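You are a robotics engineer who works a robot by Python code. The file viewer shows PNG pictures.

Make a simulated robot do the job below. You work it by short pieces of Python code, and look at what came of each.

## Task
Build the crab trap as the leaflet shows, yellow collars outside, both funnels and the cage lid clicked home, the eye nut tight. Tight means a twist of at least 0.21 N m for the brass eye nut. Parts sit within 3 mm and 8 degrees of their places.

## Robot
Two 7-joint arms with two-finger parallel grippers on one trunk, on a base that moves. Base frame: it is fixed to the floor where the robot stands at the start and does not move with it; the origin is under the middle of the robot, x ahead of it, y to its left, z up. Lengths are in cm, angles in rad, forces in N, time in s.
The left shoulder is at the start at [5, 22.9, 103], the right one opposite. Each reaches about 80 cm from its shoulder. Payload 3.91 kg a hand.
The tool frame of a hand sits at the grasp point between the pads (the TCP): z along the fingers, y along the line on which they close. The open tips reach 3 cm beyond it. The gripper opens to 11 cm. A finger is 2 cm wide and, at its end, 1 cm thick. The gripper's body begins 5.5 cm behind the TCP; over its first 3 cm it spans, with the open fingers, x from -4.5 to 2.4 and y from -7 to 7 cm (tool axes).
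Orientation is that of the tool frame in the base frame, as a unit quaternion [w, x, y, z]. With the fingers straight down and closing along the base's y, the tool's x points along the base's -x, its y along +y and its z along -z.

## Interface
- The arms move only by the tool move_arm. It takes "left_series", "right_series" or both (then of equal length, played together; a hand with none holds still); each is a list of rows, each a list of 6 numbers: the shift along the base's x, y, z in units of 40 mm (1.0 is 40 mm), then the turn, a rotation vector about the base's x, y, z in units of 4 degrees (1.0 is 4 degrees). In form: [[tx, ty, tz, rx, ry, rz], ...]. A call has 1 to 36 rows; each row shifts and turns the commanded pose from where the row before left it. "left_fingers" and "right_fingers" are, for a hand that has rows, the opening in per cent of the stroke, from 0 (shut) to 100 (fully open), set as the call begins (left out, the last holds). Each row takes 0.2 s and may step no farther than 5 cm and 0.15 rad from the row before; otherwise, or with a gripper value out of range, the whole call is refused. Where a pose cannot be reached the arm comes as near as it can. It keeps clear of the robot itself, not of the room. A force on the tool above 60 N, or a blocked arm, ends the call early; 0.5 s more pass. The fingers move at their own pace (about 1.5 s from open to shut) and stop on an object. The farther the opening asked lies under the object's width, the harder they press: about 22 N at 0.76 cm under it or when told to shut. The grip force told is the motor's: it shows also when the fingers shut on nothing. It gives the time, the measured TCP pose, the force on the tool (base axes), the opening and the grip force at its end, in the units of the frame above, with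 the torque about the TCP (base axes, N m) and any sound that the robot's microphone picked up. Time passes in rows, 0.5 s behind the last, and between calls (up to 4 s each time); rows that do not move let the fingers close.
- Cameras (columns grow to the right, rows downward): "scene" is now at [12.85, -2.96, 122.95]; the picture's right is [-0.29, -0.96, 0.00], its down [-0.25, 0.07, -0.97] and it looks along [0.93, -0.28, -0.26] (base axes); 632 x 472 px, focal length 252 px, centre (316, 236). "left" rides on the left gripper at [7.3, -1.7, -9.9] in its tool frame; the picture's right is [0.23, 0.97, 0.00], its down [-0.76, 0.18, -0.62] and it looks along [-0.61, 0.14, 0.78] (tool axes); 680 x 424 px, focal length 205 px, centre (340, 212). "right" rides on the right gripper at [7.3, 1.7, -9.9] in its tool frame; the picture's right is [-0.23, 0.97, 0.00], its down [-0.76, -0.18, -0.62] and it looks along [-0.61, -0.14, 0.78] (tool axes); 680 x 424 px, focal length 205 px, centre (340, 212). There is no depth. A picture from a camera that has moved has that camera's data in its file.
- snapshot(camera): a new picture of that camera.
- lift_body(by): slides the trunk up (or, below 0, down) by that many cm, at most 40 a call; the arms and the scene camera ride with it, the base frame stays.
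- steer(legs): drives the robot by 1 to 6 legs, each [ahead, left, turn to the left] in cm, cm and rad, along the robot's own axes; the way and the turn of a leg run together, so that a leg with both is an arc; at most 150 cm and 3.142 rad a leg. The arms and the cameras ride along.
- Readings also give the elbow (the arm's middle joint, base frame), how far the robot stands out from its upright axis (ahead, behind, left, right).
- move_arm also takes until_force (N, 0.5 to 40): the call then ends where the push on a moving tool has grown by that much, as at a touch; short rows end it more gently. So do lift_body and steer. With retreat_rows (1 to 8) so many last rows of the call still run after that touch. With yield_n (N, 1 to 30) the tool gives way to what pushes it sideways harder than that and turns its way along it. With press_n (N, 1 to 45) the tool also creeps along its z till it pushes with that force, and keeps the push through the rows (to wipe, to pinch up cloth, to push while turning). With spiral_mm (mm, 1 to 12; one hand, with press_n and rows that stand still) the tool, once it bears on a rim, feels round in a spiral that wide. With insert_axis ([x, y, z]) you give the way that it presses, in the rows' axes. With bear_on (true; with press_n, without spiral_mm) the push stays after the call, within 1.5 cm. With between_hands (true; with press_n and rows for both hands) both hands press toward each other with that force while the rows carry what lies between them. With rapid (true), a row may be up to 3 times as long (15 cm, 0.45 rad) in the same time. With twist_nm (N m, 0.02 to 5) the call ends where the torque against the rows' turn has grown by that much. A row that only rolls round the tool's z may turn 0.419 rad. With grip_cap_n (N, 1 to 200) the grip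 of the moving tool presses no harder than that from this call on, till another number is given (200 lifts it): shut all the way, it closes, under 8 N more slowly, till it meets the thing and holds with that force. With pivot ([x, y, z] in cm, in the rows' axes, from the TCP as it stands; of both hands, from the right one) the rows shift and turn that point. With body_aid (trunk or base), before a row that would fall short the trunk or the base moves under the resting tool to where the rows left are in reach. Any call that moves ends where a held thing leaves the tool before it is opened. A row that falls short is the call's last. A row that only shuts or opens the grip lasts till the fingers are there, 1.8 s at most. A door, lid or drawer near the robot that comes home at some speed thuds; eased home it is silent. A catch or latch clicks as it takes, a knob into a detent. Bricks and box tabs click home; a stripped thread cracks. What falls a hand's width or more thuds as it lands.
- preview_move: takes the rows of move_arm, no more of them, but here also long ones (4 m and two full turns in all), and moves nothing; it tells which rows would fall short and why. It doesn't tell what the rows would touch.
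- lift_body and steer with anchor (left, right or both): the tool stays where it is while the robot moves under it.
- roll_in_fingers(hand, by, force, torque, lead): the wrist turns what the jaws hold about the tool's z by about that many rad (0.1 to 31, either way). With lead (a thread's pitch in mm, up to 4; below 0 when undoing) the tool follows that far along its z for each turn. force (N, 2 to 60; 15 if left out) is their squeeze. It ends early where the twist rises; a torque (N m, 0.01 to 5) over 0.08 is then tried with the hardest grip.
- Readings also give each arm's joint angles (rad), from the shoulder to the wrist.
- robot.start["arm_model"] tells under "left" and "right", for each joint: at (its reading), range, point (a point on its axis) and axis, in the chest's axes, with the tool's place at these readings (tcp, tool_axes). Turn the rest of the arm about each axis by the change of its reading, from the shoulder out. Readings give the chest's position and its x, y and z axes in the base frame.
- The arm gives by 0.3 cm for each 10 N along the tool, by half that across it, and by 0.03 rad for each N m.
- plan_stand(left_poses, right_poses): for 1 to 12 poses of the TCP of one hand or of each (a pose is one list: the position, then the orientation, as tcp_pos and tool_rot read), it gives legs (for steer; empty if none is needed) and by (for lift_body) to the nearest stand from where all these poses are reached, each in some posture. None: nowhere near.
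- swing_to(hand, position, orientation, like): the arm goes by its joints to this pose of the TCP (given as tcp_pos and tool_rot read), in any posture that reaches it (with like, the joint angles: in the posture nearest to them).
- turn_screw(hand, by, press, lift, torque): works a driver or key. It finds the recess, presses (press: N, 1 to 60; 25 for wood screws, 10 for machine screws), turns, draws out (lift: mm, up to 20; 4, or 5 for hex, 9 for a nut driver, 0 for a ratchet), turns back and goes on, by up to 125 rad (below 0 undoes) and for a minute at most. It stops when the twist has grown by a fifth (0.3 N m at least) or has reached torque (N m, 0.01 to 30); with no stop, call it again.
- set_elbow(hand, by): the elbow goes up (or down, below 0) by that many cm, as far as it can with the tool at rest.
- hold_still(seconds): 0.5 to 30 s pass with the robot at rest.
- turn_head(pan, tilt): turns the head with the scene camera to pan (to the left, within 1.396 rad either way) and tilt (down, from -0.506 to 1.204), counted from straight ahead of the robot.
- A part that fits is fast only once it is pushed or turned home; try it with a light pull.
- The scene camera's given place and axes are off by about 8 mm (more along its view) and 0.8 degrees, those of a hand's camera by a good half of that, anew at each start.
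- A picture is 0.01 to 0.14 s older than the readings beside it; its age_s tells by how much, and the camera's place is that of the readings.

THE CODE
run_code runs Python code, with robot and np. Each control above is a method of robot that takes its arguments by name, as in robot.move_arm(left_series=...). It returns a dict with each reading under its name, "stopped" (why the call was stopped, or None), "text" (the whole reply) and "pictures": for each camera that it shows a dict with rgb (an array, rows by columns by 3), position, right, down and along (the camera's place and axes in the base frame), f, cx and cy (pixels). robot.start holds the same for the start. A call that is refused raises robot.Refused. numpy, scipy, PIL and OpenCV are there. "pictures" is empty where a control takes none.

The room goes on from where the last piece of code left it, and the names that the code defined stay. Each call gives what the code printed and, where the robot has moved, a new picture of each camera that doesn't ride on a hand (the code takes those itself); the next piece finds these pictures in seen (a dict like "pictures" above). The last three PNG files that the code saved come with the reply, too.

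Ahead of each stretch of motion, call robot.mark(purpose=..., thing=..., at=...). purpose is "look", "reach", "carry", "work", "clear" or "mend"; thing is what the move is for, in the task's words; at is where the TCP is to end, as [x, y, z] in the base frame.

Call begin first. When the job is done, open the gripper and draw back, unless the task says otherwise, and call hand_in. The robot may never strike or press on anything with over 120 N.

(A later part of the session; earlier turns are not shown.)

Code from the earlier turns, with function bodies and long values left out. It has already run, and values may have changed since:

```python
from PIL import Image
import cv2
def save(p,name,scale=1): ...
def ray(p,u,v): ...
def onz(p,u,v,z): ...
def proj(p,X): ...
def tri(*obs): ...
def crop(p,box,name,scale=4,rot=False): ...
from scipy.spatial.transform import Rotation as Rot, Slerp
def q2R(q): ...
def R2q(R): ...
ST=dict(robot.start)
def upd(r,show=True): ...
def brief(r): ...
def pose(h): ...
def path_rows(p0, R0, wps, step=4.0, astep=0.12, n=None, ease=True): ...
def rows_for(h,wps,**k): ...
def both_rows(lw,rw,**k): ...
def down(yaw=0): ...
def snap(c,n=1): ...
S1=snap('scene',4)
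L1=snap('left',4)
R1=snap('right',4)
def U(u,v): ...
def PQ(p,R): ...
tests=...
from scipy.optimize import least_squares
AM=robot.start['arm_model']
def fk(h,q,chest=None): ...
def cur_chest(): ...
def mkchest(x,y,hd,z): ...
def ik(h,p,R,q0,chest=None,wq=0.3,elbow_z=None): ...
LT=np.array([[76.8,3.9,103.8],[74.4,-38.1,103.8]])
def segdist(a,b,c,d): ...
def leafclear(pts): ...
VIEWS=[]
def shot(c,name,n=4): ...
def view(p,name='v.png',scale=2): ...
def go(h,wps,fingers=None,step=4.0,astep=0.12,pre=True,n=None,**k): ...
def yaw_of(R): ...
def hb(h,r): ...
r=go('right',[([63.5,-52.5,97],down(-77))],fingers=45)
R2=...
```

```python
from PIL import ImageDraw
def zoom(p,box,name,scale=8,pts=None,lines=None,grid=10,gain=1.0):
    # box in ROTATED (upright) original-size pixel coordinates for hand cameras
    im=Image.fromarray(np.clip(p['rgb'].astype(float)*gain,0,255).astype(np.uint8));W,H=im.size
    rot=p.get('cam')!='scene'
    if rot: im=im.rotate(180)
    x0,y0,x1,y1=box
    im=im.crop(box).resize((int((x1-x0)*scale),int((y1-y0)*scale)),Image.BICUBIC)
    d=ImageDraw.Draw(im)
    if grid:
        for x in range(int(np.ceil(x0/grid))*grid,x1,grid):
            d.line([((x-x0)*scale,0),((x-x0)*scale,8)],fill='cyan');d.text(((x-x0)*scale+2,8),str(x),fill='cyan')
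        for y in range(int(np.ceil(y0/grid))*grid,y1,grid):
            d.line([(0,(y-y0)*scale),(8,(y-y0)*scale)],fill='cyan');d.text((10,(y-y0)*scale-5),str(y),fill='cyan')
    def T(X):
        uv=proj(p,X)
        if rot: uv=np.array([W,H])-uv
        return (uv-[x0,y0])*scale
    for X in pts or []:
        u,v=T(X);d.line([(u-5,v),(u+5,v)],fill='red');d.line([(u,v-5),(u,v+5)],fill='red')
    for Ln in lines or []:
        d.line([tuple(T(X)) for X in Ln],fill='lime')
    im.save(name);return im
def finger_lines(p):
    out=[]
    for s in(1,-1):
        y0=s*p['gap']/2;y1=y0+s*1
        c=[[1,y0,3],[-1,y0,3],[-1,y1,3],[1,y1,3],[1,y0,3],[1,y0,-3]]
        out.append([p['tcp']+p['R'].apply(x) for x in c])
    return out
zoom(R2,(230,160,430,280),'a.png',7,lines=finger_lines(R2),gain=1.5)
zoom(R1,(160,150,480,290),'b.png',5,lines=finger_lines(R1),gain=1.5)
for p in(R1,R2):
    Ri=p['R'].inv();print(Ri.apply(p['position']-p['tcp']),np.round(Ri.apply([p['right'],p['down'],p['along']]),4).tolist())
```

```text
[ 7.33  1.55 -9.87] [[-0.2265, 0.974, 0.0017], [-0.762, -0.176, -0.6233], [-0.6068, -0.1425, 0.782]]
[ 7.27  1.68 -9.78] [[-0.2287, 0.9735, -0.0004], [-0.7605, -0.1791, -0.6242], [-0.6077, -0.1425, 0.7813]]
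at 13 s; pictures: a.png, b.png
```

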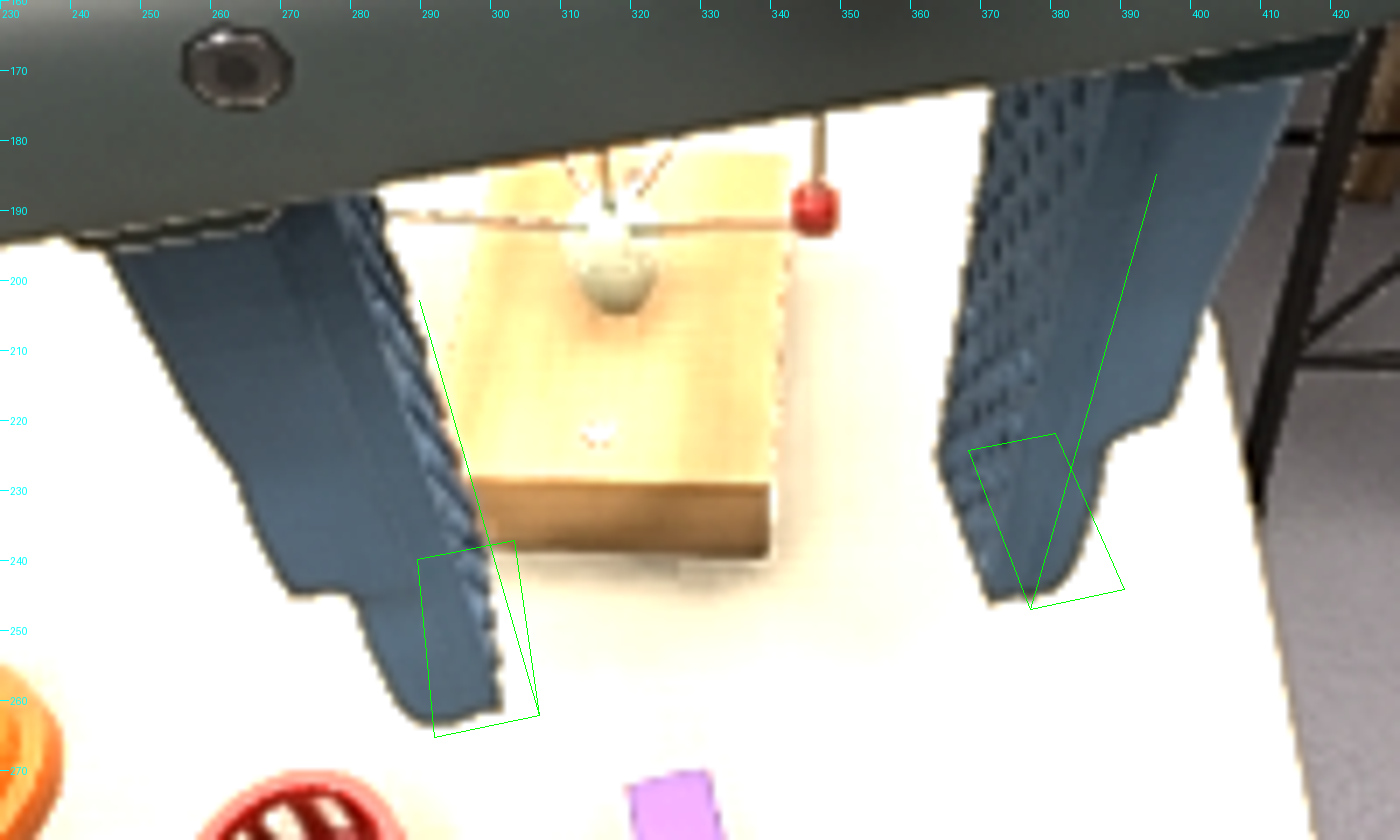

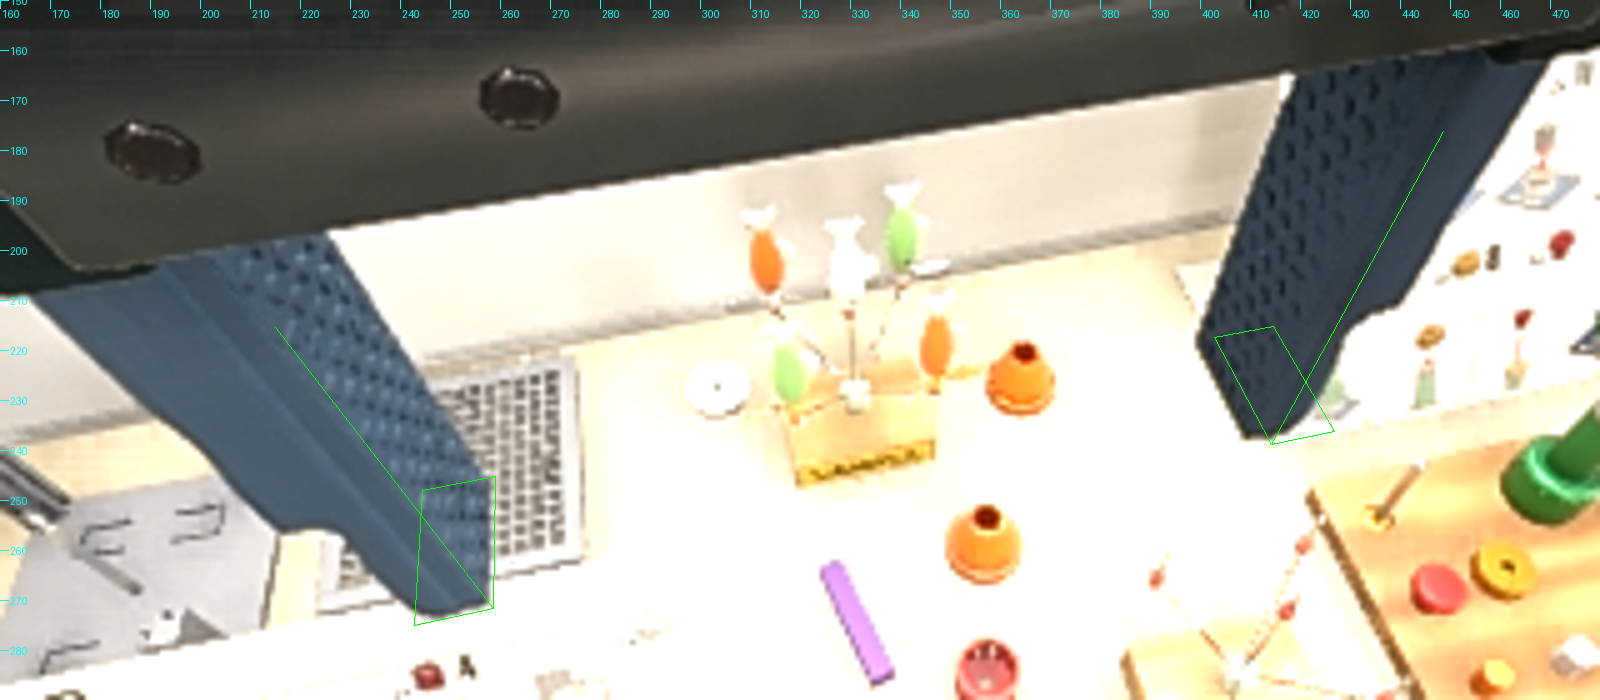

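```python
NOM={}
for c,p in[('right',robot.snapshot(camera='right')['pictures']['right']),('left',robot.snapshot(camera='left')['pictures']['left'])]:
    pass
s=1
def nominal(c):
    sg=1 if c=='right' else -1
    al=np.array([-0.6068,-0.1420*sg,0.7820]);al/=np.linalg.norm(al)
    rt=np.array([-0.2278*sg,0.9737,0]);rt-=al*(rt@al);rt/=np.linalg.norm(rt)
    dn=np.cross(al,rt)
    return np.array([7.31,1.70*sg,-9.85]),np.array([rt,dn,al]).T
for c in('left','right'): NOM[c]=nominal(c)
CAL={'left':np.zeros(6),'right':np.zeros(6)}
def toolpose_from_cam(p):
    o,M=NOM[p['cam']]
    Mw=np.array([p['right0'],p['down0'],p['along0']]).T
    Rt=Rot.from_matrix(Mw@M.T);return p['pos0']-Rt.apply(o),Rt
def prep(p):
    if 'pos0' not in p:
        p['pos0']=np.array(p['position']);p['right0']=np.array(p['right']);p['down0']=np.array(p['down']);p['along0']=np.array(p['along'])
def camT(c,cal=None):
    cal=CAL[c] if cal is None else cal
    o,M=NOM[c];return o+cal[:3],Rot.from_rotvec(cal[3:]).as_matrix()@M
def apply_cal(p,cal=None):
    prep(p)
    if p['cam']=='scene': return p
    t,Rt=toolpose_from_cam(p);o,M=camT(p['cam'],cal)
    p['position']=t+Rt.apply(o);Mw=Rt.as_matrix()@M
    p['right'],p['down'],p['along']=Mw.T;p['tcp'],p['R']=t,Rt
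    return p
def V(u,v): return 680-u,424-v
def tproj(c,X,cal=None):
    o,M=camT(c,cal);d=(np.array(X,float)-o)@M
    return np.array([340-204.9*d[...,0]/d[...,2],212-204.9*d[...,1]/d[...,2]]).T   # rotated coords
for p in VIEWS:
    prep(p)
    if p['cam']!='scene':
        t,Rt=toolpose_from_cam(p);print(p['name'],t-p['tcp'],np.degrees((Rt*p['R'].inv()).as_rotvec()))
zoom(R2,(120,200,360,380),'a.png',6)
zoom(R1,(290,185,440,330),'b.png',8)
```

```text
L1 [ 0.01  0.02 -0.08] [-0.17  0.    0.03]
R1 [-0.03 -0.15  0.02] [-0.1   0.02  0.08]
R2 [-0.01 -0.05 -0.06] [-0.07 -0.02 -0.06]
at 13 s; pictures: a.png, b.png
```

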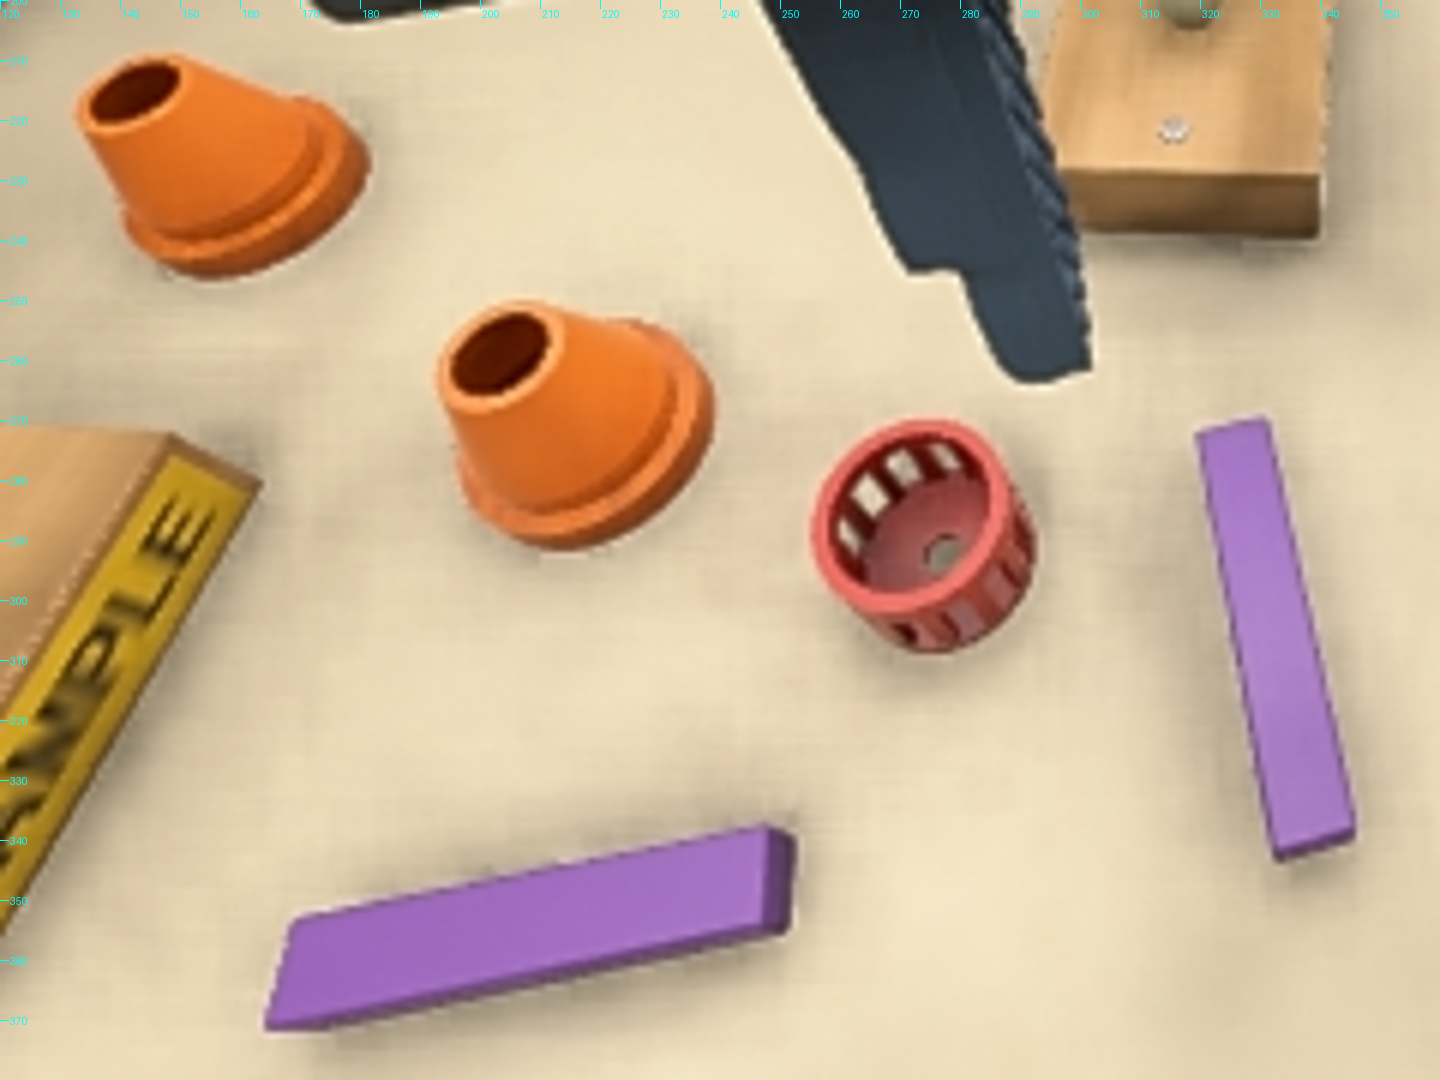

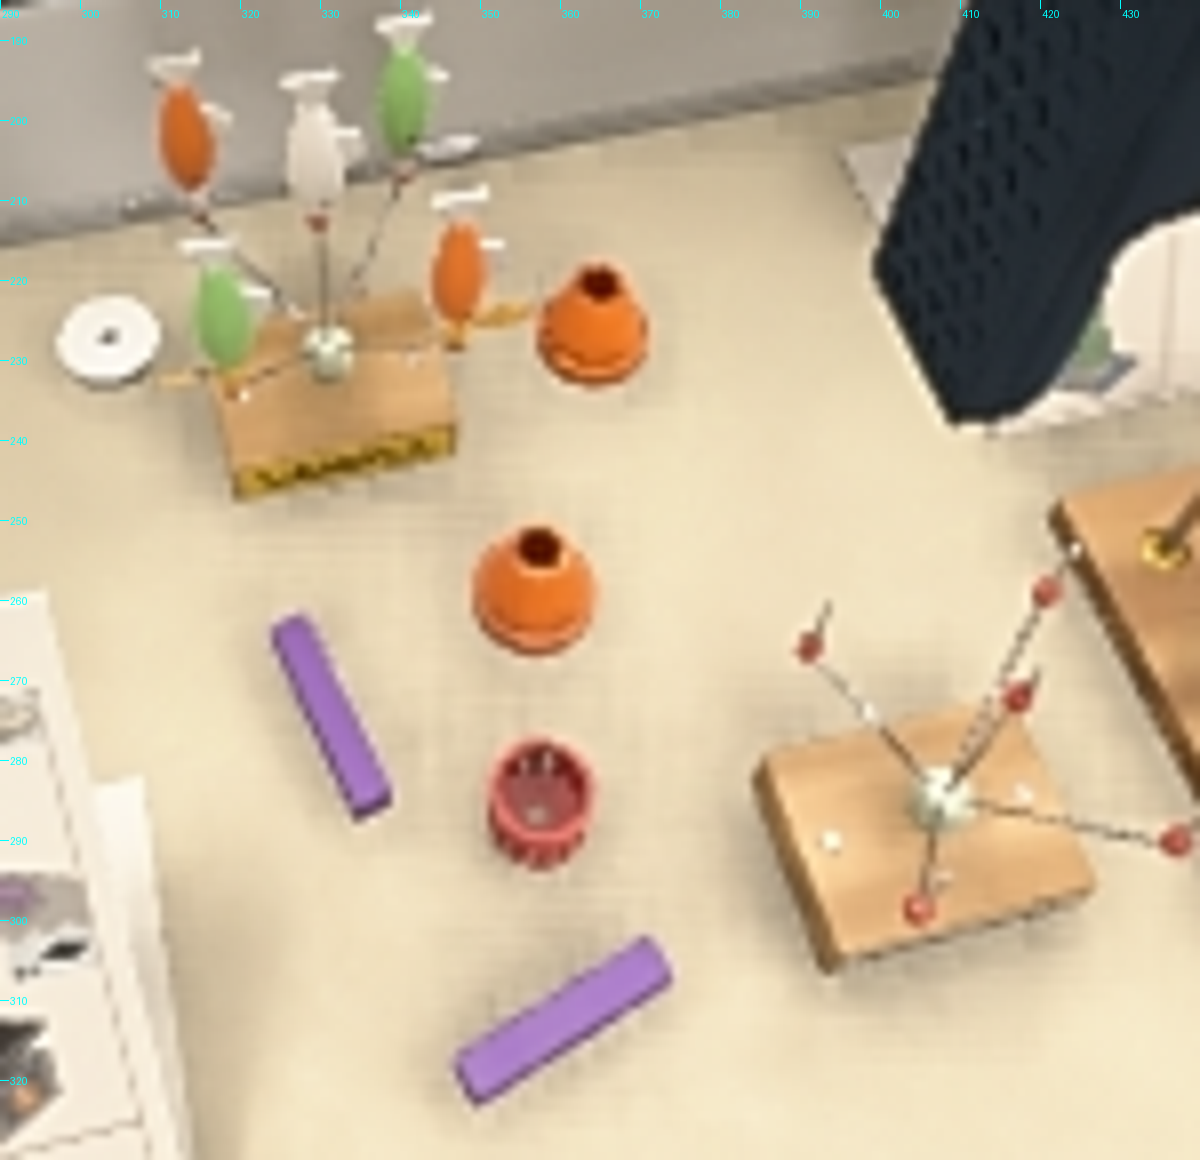

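```python
OBS={}  # name -> list of (viewname,u,v) in upright coords
def ob(view,box,scale,**pts):
    for k,(u,v) in pts.items():
        OBS.setdefault(k,[]);OBS[k]=[o for o in OBS[k] if o[0]!=view]+[(view,box[0]+u/scale,box[1]+v/scale)]
def VW(n): return [p for p in VIEWS if p['name']==n][-1]
ob('R2',(120,200),6,f2=(135,92),f1=(500,354),cg=(910,514),cgh=(944,555),b1a=(1196,434),b1b=(1269,417),b1c=(1355,827),b1d=(1275,850),b2a=(292,919),b2b=(265,1023),b2c=(763,926),b2d=(768,824),scr=(1173,130),smp=(262,483),nrb=(1319,238))
ob('R1',(290,185),8,f2=(600,283),f1=(539,547),cg=(541,789),cgh=(537,818),b1a=(648,936),b1b=(674,973),b1c=(479,1098),b1d=(456,1062),b2a=(301,613),b2b=(272,625),b2c=(357,803),b2d=(391,790),scr=(832,841),smp=(455,451),nrb=(828,973),smps=(244,396),smps2=(415,357),bead=(919,910))
ob('R2',(0,0),2,smps=(114,711),smps2=(226,559),bead=(693,380))
FING={'right':[(10.98,1,1,258,270),(10.98,1,-1,258,246),(10.98,-1,1,408.5,237.5),(10.98,-1,-1,399.3,218.5),(4.94,1,1,301.7,261.3),(4.94,1,-1,299.3,238),(4.94,-1,1,371.2,246.2),(4.94,-1,-1,363.7,225)],'left':[]}
PTS={}
def bundle(verbose=True,skip=()):
    names=[k for k,o in OBS.items() if len(o)>=2 and k not in skip]
    vs=sorted({o[0] for k in names for o in OBS[k]});vi={v:i for i,v in enumerate(vs)}
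    for v in vs: prep(VW(v))
    base={v:toolpose_from_cam(VW(v)) for v in vs};cam={v:VW(v)['cam'] for v in vs}
    X0=[tri(*[(VW(v),*V(u,w)) for v,u,w in OBS[k]])[0] for k in names]
    x0=np.r_[CAL['right'],CAL['left'],1.0,np.zeros(6*len(vs)),np.ravel(X0)]
    idx={v:[(i,u,w) for i,k in enumerate(names) for vv,u,w in OBS[k] if vv==v] for v in vs}
    def f(x,det=False):
        cal={'right':x[:6],'left':x[6:12]};hw=x[12];dv=x[13:13+6*len(vs)].reshape(-1,6);X=x[13+6*len(vs):].reshape(-1,3)
        e=[x[:3]/0.4,x[3:6]/0.008,x[6:9]/0.4,x[9:12]/0.008,[(hw-1)/0.1],(dv[:,:3]/0.05).ravel(),(dv[:,3:]/0.0015).ravel()];D={}
        for c in FING:
            for g,sy,sx,u,w in FING[c]:
                r=tproj(c,[sx*hw,sy*g/2,3],cal[c])-[u,w];e.append(r/0.7);D[(c,g,sy,sx)]=r
        for v in vs:
            t,Rt=base[v];d=dv[vi[v]];Rt=Rot.from_rotvec(d[3:])*Rt;a=np.array(idx[v])
            r=tproj(cam[v],Rt.inv().apply(X[a[:,0].astype(int)]-t-d[:3]),cal[cam[v]])-a[:,1:]
            e.append((r/0.5).ravel())
            for j,i in enumerate(a[:,0].astype(int)): D[(v,names[i])]=r[j]
        return D if det else np.concatenate(e)
    s=least_squares(f,x0,loss='soft_l1',f_scale=2.0,x_scale='jac')
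    x=s.x;CAL['right']=x[:6].copy();CAL['left']=x[6:12].copy()
    sd=np.sqrt(np.diag(np.linalg.inv(s.jac.T@s.jac)))
    X=x[13+6*len(vs):].reshape(-1,3)
    for k,Xk in zip(names,X): PTS[k]=Xk
    for p in VIEWS: apply_cal(p)
    dv=x[13:13+6*len(vs)].reshape(-1,6)
    for v in vs:
        p=VW(v);d=dv[vi[v]];dR=Rot.from_rotvec(d[3:])
        p['position']=p['tcp']+d[:3]+dR.apply(p['position']-p['tcp'])
        for k in('right','down','along'): p[k]=dR.apply(p[k])
        p['tcp']=p['tcp']+d[:3];p['R']=dR*p['R']
    D=f(x,True)
    print('right',x[:3],np.degrees(x[3:6]),'sd',sd[:3],np.degrees(sd[3:6]));print('left',x[6:9],np.degrees(x[9:12]),'sd',sd[6:9],np.degrees(sd[9:12]),'hw %.2f'%x[12])
    print('rms',np.sqrt(np.mean([r@r for r in D.values()])).round(2),'big',{k:r.round(1).tolist() for k,r in D.items() if np.linalg.norm(r)>1.2})
    if verbose:
        for k in (names if verbose is True else verbose): print(' ',k,PTS[k])
bundle()
_shot=shot
def shot(c,name,n=4): return apply_cal(_shot(c,name,n))
```

```text
right [ 0.17 -0.35 -0.35] [-0.11  0.35  0.07] sd [0.06 0.06 0.06] [0.14 0.16 0.24]
left [-0. -0. -0.] [-0.  0. -0.] sd [0.4 0.4 0.4] [0.46 0.46 0.46] hw 0.93
rms 0.33 big {}
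  f2 [ 94.03 -64.6   81.62]
  f1 [ 81.5  -57.19  81.61]
  cg [ 72.11 -54.14  80.02]
  cgh [ 71.98 -54.08  77.3 ]
  b1a [ 66.14 -56.71  78.05]
  b1b [ 64.38 -56.99  78.47]
  b1c [ 62.44 -48.45  78.14]
  b1d [ 64.09 -48.2   76.67]
  b2a [ 82.5  -46.89  79.11]
  b2b [ 82.53 -45.36  78.63]
  b2c [ 75.68 -47.12  73.58]
  b2d [ 74.06 -48.44  78.89]
  scr [ 67.11 -64.66  79.71]
  smp [ 89.92 -56.21  76.26]
  nrb [ 63.15 -63.45  76.01]
  smps [ 92.97 -46.62  80.85]
  smps2 [ 93.28 -54.95  80.23]
  bead [ 62.26 -63.69  88.11]
at 13 s; pictures: none, as the robot has not moved
```

```python
r=go('right',[([64.3,-52.6,84.5],down(-77))],fingers=36)
R3=shot('right','R3');view(R3,'r.png')
zoom(R3,(220,170,460,350),'a.png',6,pts=[PTS[k] for k in PTS])
```

```text
t 14.9 stop:None right [ 64.41 -52.55  84.47] yaw -76.9 z-axis [-0.002, 0.001, -1.0] F [0.6, 0.3, -0.2] M [0.0, -0.02, -0.05] gap 3.95 gf 0.0
   q [1.381, 1.152, -2.131, 1.286, -1.415, 0.848, -1.747] elbow [41.8, -51.92, 122.89] chest [25.17, -0.47, 126.86] leaf clear 17.6
   >> right joints allow a turn about the tool's z of: [4.712, -1.222]
at 15 s; pictures: scene, r.png, a.png
```

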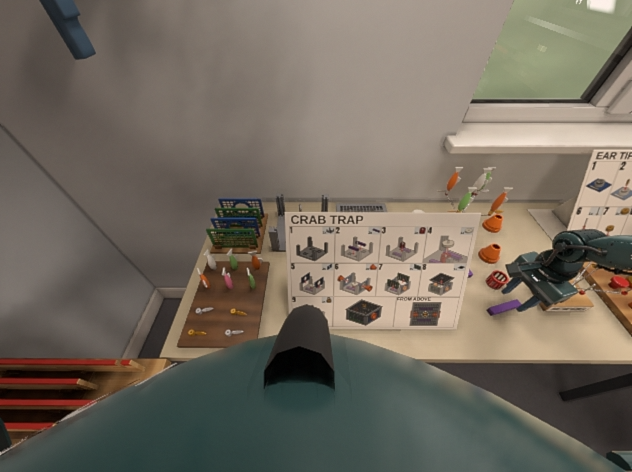

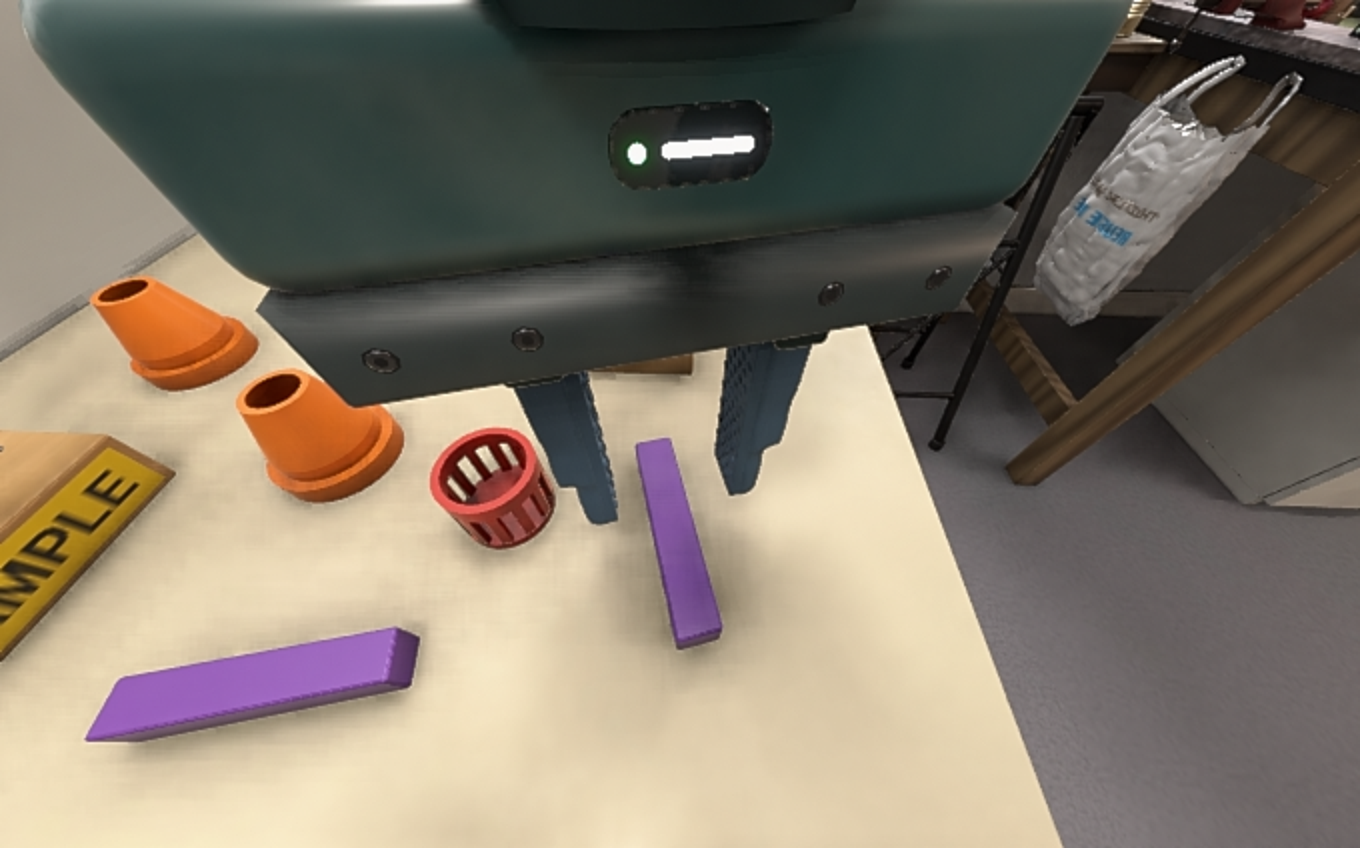

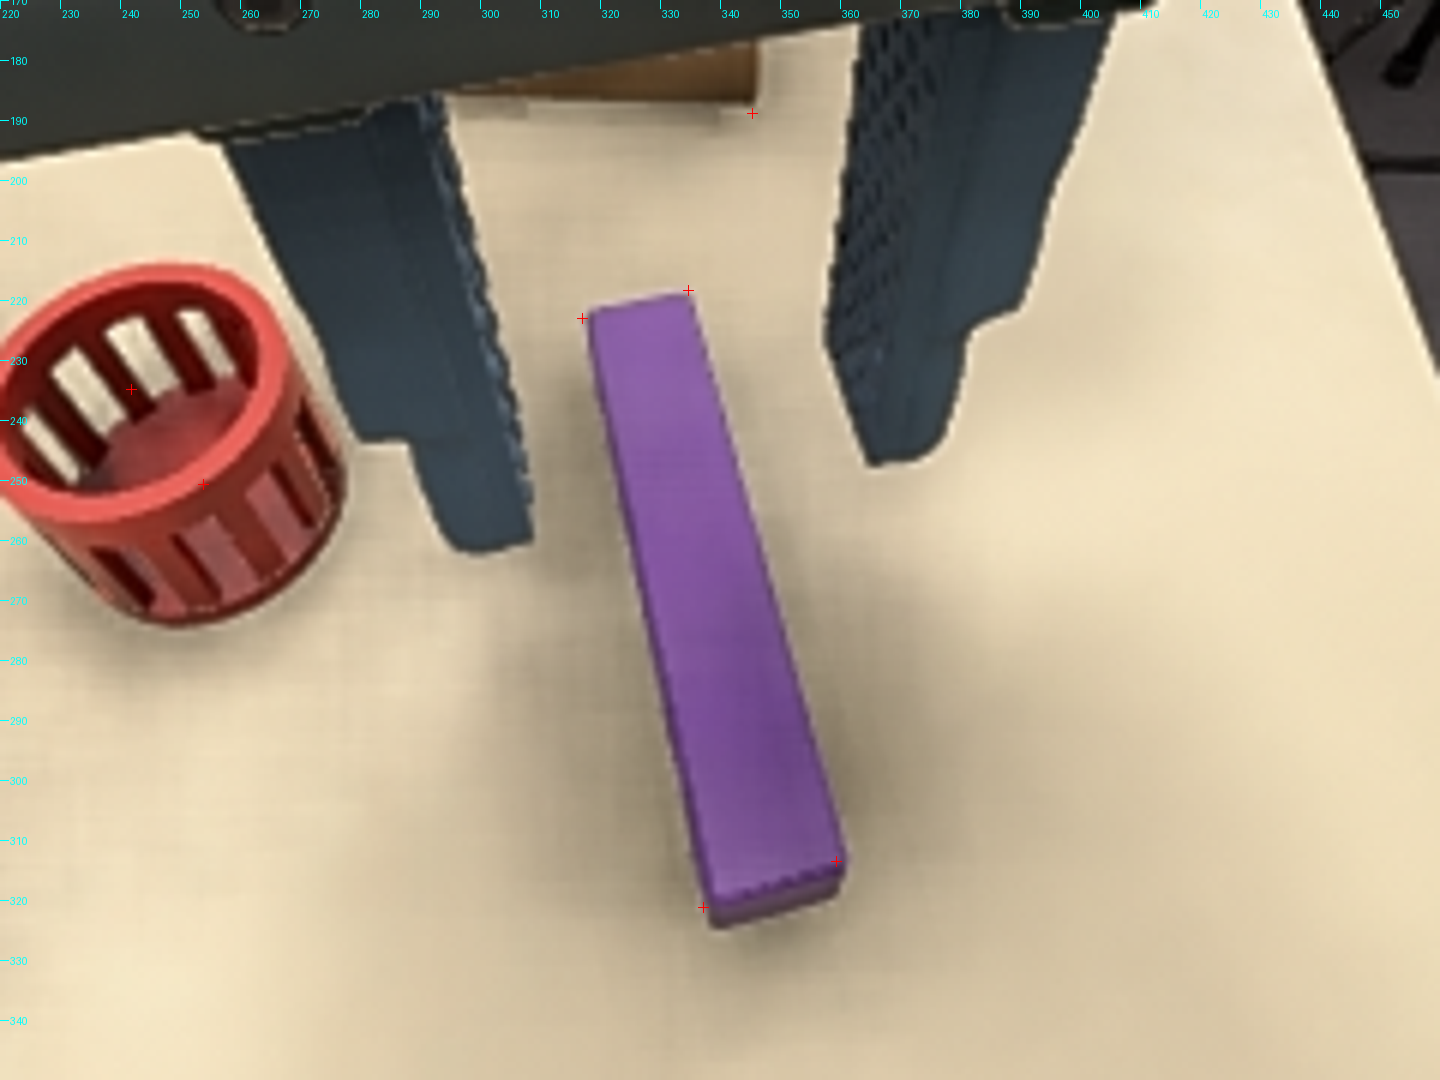

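```python
ob('R3',(220,170),6,b1a=(586,312),b1b=(690,291),b1c=(846,864),b1d=(707,903),nrb=(756,101))
ob('R3',(0,0),2,f2=(124,290.5),f1=(272,391),cg=(485,471),b2a=(121,678),b2b=(87,738),b2c=(385,682),b2d=(398,628),smp=(175,474))
FING['right']+=[(3.95,1,1,220+534/6,170+540/6),(3.95,-1,1,220+868/6,170+467/6),(3.95,-1,-1,220+824/6,170+342/6)]
bundle()
def fit_box(obs,x0):
    pass
print([np.round(onz(R3,*V(220+u/6,170+v/6),78.0),2) for u,v in[(586,312),(690,291),(846,864),(707,903)]])
for z in (76.4,76.6,76.8,77): print(z,onz(R3,*V(220+714/6,170+929/6),z),onz(R3,*V(220+838/6,170+893/6),z))
```

```text
right [ 0.13 -0.37 -0.34] [-0.14  0.4  -0.01] sd [0.05 0.05 0.06] [0.12 0.13 0.23]
left [0. 0. 0.] [-0. -0.  0.] sd [0.4 0.4 0.4] [0.46 0.46 0.46] hw 0.94
rms 0.38 big {}
  f2 [ 93.94 -64.47  81.7 ]
  f1 [ 81.42 -57.09  81.72]
  cg [ 72.09 -54.14  79.94]
  cgh [ 71.9  -53.98  77.52]
  b1a [ 66.05 -56.51  78.54]
  b1b [ 64.36 -56.94  78.53]
  b1c [ 62.39 -48.38  78.56]
  b1d [ 64.04 -48.13  77.54]
  b2a [ 82.97 -46.89  78.37]
  b2b [ 82.61 -45.28  78.45]
  b2c [ 73.85 -46.76  78.49]
  b2d [ 74.3  -48.48  78.19]
  scr [ 67.1  -64.57  79.8 ]
  smp [ 89.49 -55.95  76.78]
  nrb [ 63.12 -63.1   76.7 ]
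  smps [ 92.93 -46.55  80.87]
  smps2 [ 93.24 -54.86  80.26]
  bead [ 62.26 -63.62  88.17]
[array([ 66.1, -56.9,  78. ]), array([ 64.38, -57.33,  78.  ]), array([ 62.32, -48.49,  78.  ]), array([ 64.05, -48.06,  78.  ])]
76.4 [ 63.97 -48.04  76.4 ] [ 62.3  -48.46  76.4 ]
76.6 [ 63.97 -48.    76.6 ] [ 62.32 -48.43  76.6 ]
76.8 [ 63.97 -47.97  76.8 ] [ 62.34 -48.39  76.8 ]
77 [ 63.97 -47.94  77.  ] [ 62.36 -48.35  77.  ]
at 15 s; pictures: none, as the robot has not moved
```

```python
def grip(h,pct,n=1,**k):
    r=robot.move_arm(**{h+'_series':[[0]*6]*n,h+'_fingers':pct},**k);upd(r,False);hb(h,r);return r
r=go('right',[([64.2,-52.5,80.3],down(-76.4))],step=2)
r=grip('right',0)
R4=shot('right','R4');zoom(R4,(240,170,440,320),'a.png',7)
```

```text
t 16.0 stop:None right [ 64.07 -52.58  80.24] yaw -76.8 z-axis [0.002, -0.001, -1.0] F [0.4, 0.2, 0.2] M [0.0, -0.02, -0.01] gap 3.95 gf 0.1
   q [1.253, 1.075, -2.115, 1.176, -1.365, 0.754, -1.792] elbow [43.3, -50.75, 120.76] chest [25.18, -0.47, 126.86] leaf clear 18.3
   >> right joints allow a turn about the tool's z of: [4.887, -1.222]
t 16.7 stop:None right [ 64.1  -52.58  80.24] yaw -76.8 z-axis [0.003, -0.002, -1.0] F [0.0, -0.9, -0.2] M [-0.06, 0.0, 0.02] gap 1.75 gf 21.6
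   q [1.253, 1.073, -2.114, 1.175, -1.363, 0.754, -1.792] elbow [43.3, -50.75, 120.76] chest [25.18, -0.47, 126.86] leaf clear 18.2
   >> right joints allow a turn about the tool's z of: [4.887, -1.222]
at 17 s; pictures: scene, a.png
```

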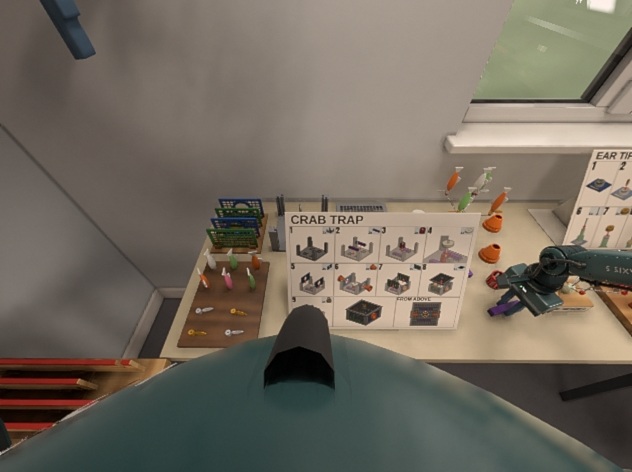

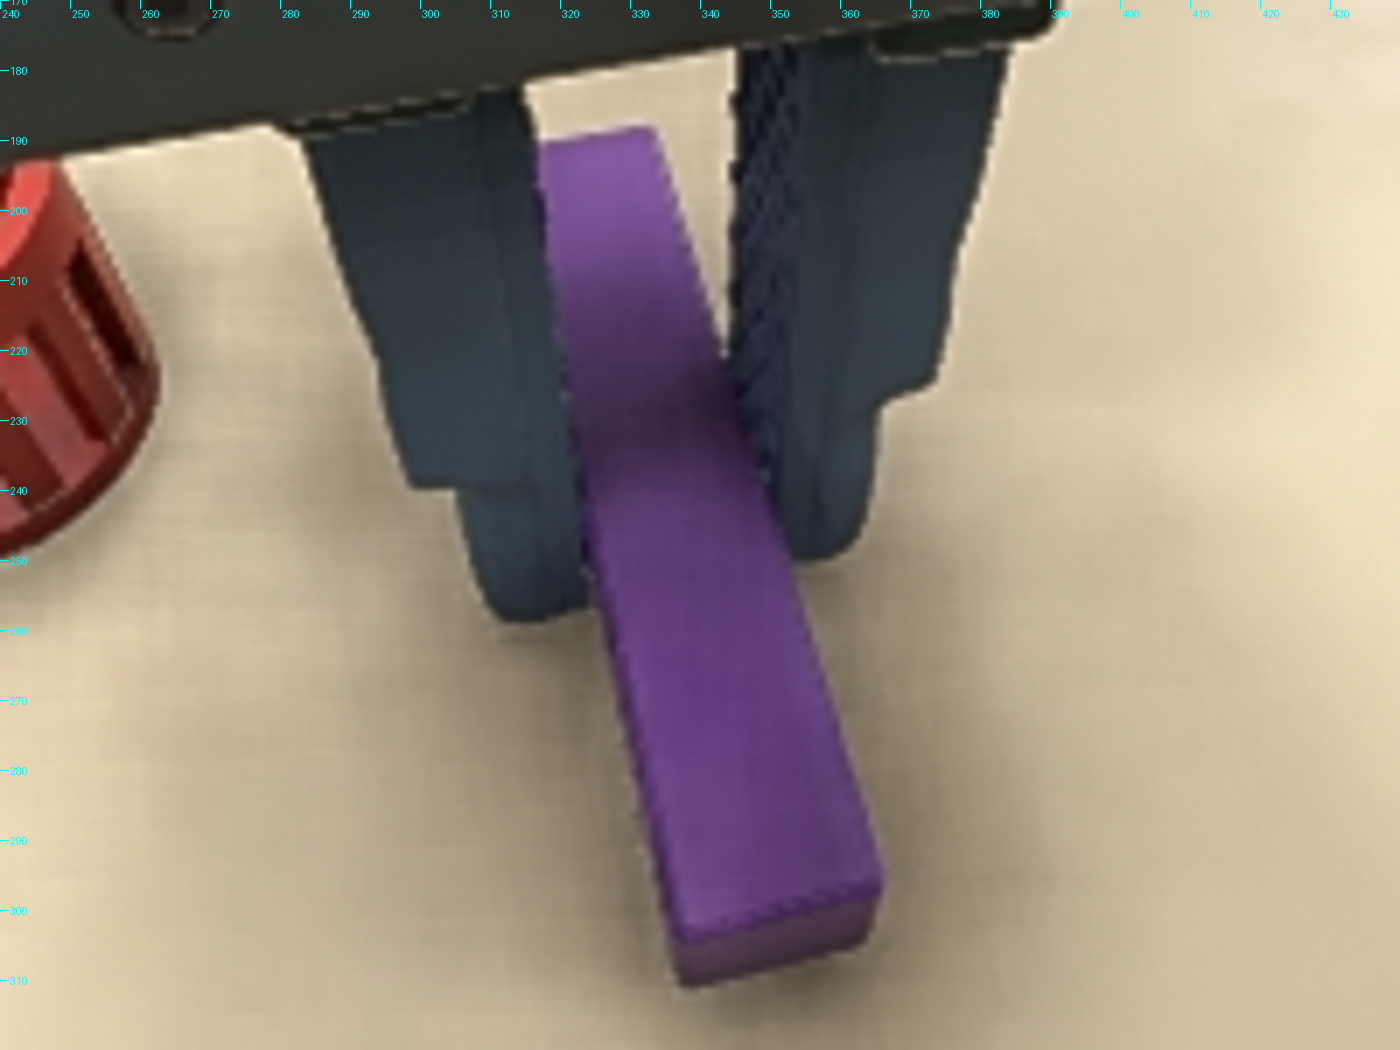

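```python
robot.mark(purpose='carry',thing='ballast bar',at=[99,1,81])
r=go('right',[([64,-52.6,93],down(-80)),([61,-51,115],down(-143))])
R5=shot('right','R5');view(R5,'r.png')
print(robot.hold_still.__doc__)
```

```text
t 18.5 stop:stopped in row 7 (right hand): the held thing left the tool; the commanded pose is now the measured one right [ 63.59 -52.1   96.9 ] yaw -90.2 z-axis [0.001, -0.001, -1.0] F [0.3, 0.3, -0.8] M [0.03, 0.02, -0.03] gap 0.0 gf 15.0
   q [1.682, 1.379, -2.063, 1.569, -1.548, 1.187, -1.429] elbow [35.41, -54.05, 126.99] chest [25.37, -0.64, 127.03] leaf clear 19.0
   >> right joints allow a turn about the tool's z of: [4.363, -1.571]
   >> stopped in row 7 (right hand): the held thing left the tool; the commanded pose is now the measured one
None
at 19 s; pictures: scene, r.png
```

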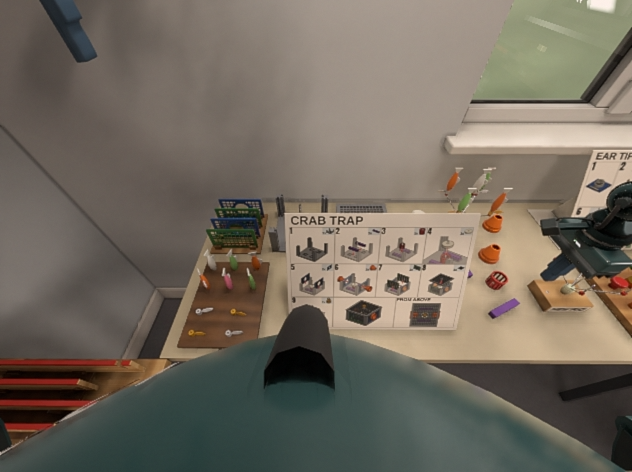

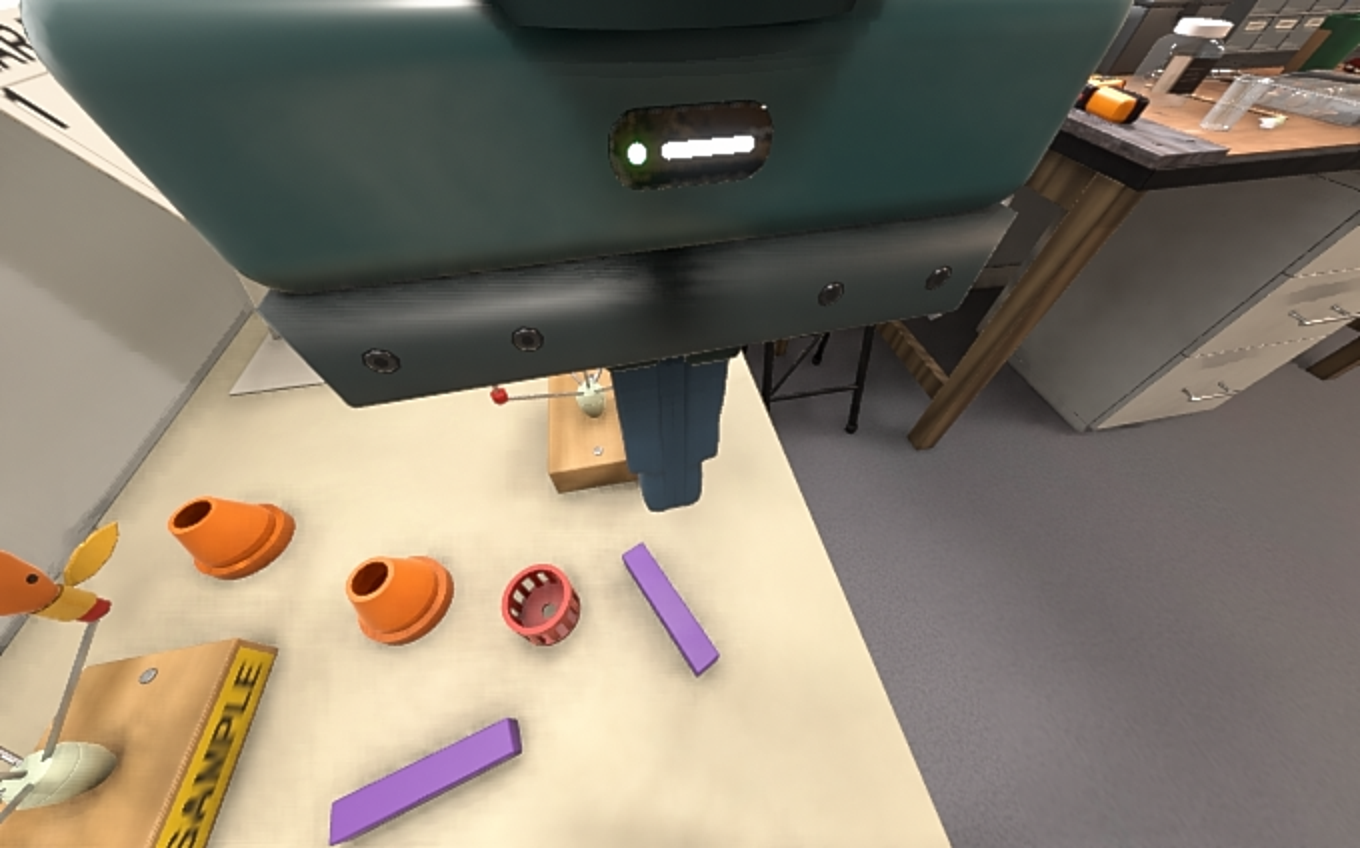

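```python
print(r['text'])
ob('R5',(0,0),2,f2=(191.5,515),f1=(371,577),cg=(538,599),cgh=(548,610),b2a=(333,805),b2b=(331,844),b2c=(513,751),b2d=(509,718),smp=(278,650),smps2=(148.5,676),scr=(598,451))
ob('R4',(240,170),7,b1b=(654,126),b1c=(884,882),b1d=(678,942))
bundle()
t,Rt=R4['tcp'],R4['R']
for k in('b1a','b1b','b1c','b1d'): print(k,Rt.inv().apply(PTS[k]-t))
for z in(76.6,76.8,77,77.2): print(z,Rt.inv().apply(onz(R4,*V(240+684/7,170+990/7),z)-t),Rt.inv().apply(onz(R4,*V(240+866/7,170+940/7),z)-t))
zoom(R5,(240,220,400,350),'a.png',8)
c=[onz(R5,*U(u,v),78.45) for u,v in[(622,556),(641,543),(719,656),(700,673)]];print(np.array(c),np.mean(c,0))
```

```text
clock: 18.5
left_tcp_pos: [66.69, 25.52, 136.85]
left_tool_rot: [0.001, 0.023, 1.0, 0.001]
left_ft_force: [-0.3, 0.2, -0.1]
left_moment: [0.02, 0.04, 0.0]
left_finger_gap: 10.99
left_gripper_force: 0.1
left_joint angles: [2.519, 0.859, -1.941, 1.588, -0.962, 1.93, -2.414]
left_elbow: [45.64, 43.94, 144.14]
right_tcp_pos: [63.59, -52.1, 96.9]
right_tool_rot: [0.001, 0.708, 0.706, 0.0]
right_ft_force: [0.3, 0.3, -0.8]
right_moment: [0.03, 0.02, -0.03]
right_finger_gap: 0.0
right_gripper_force: 15.0
right_joint angles: [1.682, 1.379, -2.063, 1.569, -1.548, 1.187, -1.429]
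right_elbow: [35.41, -54.05, 126.99]
right joints allow a turn about the tool's z of: [4.363, -1.571]
trunk travel left (down, up): [-48.7, 1.6]
robot x, y, heading: [25.36, -0.42, -0.044]
stands out: [46.3, 29.5, 52.1, 58.5]
chest position: [25.37, -0.64, 127.03]
chest axes: [[0.9989, -0.0459, -0.0009], [0.0459, 0.9989, 0.0004], [0.0009, -0.0004, 1.0]]
head pan, tilt: [0.002, 0.848]
stopped in row 7 (right hand): the held thing left the tool; the commanded pose is now the measured one
right [ 0.14 -0.36 -0.34] [-0.11  0.38  0.02] sd [0.05 0.05 0.06] [0.11 0.11 0.23]
left [ 0. -0. -0.] [ 0. -0. -0.] sd [0.4 0.4 0.4] [0.46 0.46 0.46] hw 0.94
rms 0.42 big {}
  f2 [ 94.09 -64.53  81.61]
  f1 [ 81.39 -57.09  81.72]
  cg [ 71.99 -54.06  80.06]
  cgh [ 72.   -54.09  77.19]
  b1a [ 66.01 -56.49  78.56]
  b1b [ 64.33 -56.95  78.48]
  b1c [ 62.33 -48.34  78.7 ]
  b1d [ 63.97 -48.04  78.05]
  b2a [ 82.99 -46.85  78.3 ]
  b2b [ 82.61 -45.24  78.4 ]
  b2c [ 73.9  -46.77  78.32]
  b2d [ 74.21 -48.44  78.25]
  scr [ 67.02 -64.47  79.98]
  smp [ 89.54 -55.94  76.71]
  nrb [ 63.09 -63.08  76.72]
  smps [ 92.91 -46.52  80.87]
  smps2 [ 93.23 -54.85  80.3 ]
  bead [ 62.23 -63.59  88.21]
b1a [-4.27  0.87  1.77]
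b1b [-4.33 -0.86  1.84]
b1c [ 4.51 -0.82  1.59]
b1d [4.43 0.84 2.24]
76.6 [4.47 0.8  3.7 ] [ 4.44 -0.91  3.7 ]
76.8 [4.52 0.8  3.5 ] [ 4.49 -0.88  3.5 ]
77 [4.56 0.81 3.3 ] [ 4.53 -0.84  3.3 ]
77.2 [4.6  0.82 3.1 ] [ 4.57 -0.81  3.1 ]
[[ 66.48 -56.16  78.45]
 [ 65.   -56.78  78.45]
 [ 61.61 -48.56  78.45]
 [ 62.98 -47.96  78.45]] [ 64.02 -52.36  78.45]
at 19 s; pictures: a.png
```

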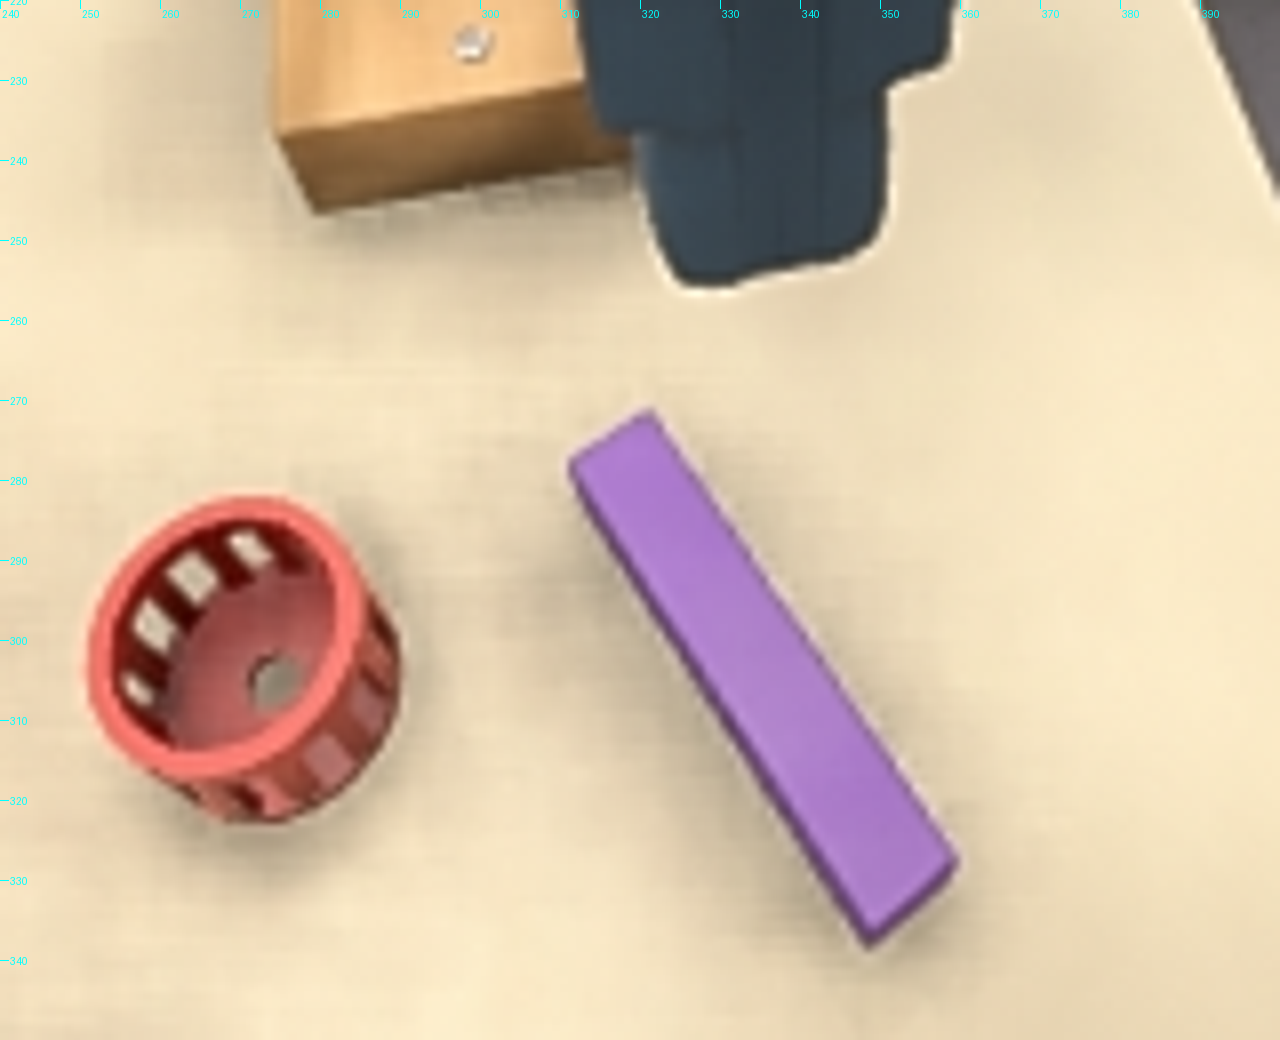

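```python
def box_corners(c,yaw,L,W,z0,z1):
    Rz=Rot.from_euler('z',yaw,degrees=True)
    return np.array([np.r_[c[:2],0]+Rz.apply([a*L/2,b*W/2,z]) for z in(z0,z1) for a,b in[(1,1),(1,-1),(-1,-1),(-1,1)]])
def upr(p): return p['rgb'][::-1,::-1] if p['cam']!='scene' else p['rgb']
def uproj(p,X):
    uv=proj(p,X)
    return np.array([680,424])-uv if p['cam']!='scene' else uv
from skimage import measure as _m
```

```text
Traceback (most recent call last):
  File "code18", line 8, in <module>
    from skimage import measure as _m
ModuleNotFoundError: No module named 'skimage'
at 19 s; pictures: none, as the robot has not moved
```

```python
from scipy.spatial import ConvexHull
def contour(p,score,seed,thr,up=4):
    im=upr(p).astype(np.float32);s=score(im)
    s=cv2.resize(s,None,fx=up,fy=up,interpolation=cv2.INTER_CUBIC)
    m=(s>thr).astype(np.uint8);n,lab=cv2.connectedComponents(m)
    k=lab[int(seed[1]*up),int(seed[0]*up)]
    if k==0: raise ValueError('seed outside')
    cs,_=cv2.findContours((lab==k).astype(np.uint8),cv2.RETR_EXTERNAL,cv2.CHAIN_APPROX_NONE)
    c=max(cs,key=len)[:,0].astype(float);return (c+0.5)/up
def hull_dist(uv,pts):
    e=ConvexHull(uv).equations;return (pts@e[:,:2].T+e[:,2]).max(1)
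purple=lambda im:(im[...,2]-im[...,1])
def fitbar(views,x0,fix={}):
    cs=[(p,contour(p,purple,uproj(p,[x0[0],x0[1],78.2]),2)[::3]) for p in views]
    def f(x):
        B=box_corners(x,x[2],x[3],x[4],x[5],x[5]+x[6])
        return np.concatenate([hull_dist(uproj(p,B),c) for p,c in cs]+[[(x[i]-v)*300 for i,v in fix.items()]])
    s=least_squares(f,x0,loss='soft_l1',f_scale=0.5);print(s.x,'rms',np.sqrt(np.mean(s.fun**2)).round(2));return s.x
b2=fitbar([R2,R3,R5,R1],[78.4,-46.8,10,9,1.8,76.8,1.5])
b1=fitbar([R2,R3,R1],[64.2,-52.5,-76,9,1.8,76.8,1.5])
b1n=fitbar([R5],[64.0,-52.4,-67,9,1.8,76.8,1.5],fix={5:b2[5]})
b1n=fitbar([R5],[64.0,-52.4,-67,9,1.8,76.8,1.5],fix={5:b2[5],3:b2[3]})
```

```text
[ 78.49 -46.84  10.24   8.94   1.75  76.61   1.75] rms 0.21
[ 64.15 -52.42 -76.57   8.93   1.84  77.44   1.12] rms 0.31
[ 64.   -52.4  -67.76   8.92   1.78  76.61   2.  ] rms 0.13
[ 64.   -52.42 -67.77   8.94   1.79  76.61   1.93] rms 0.13
at 19 s; pictures: none, as the robot has not moved
```

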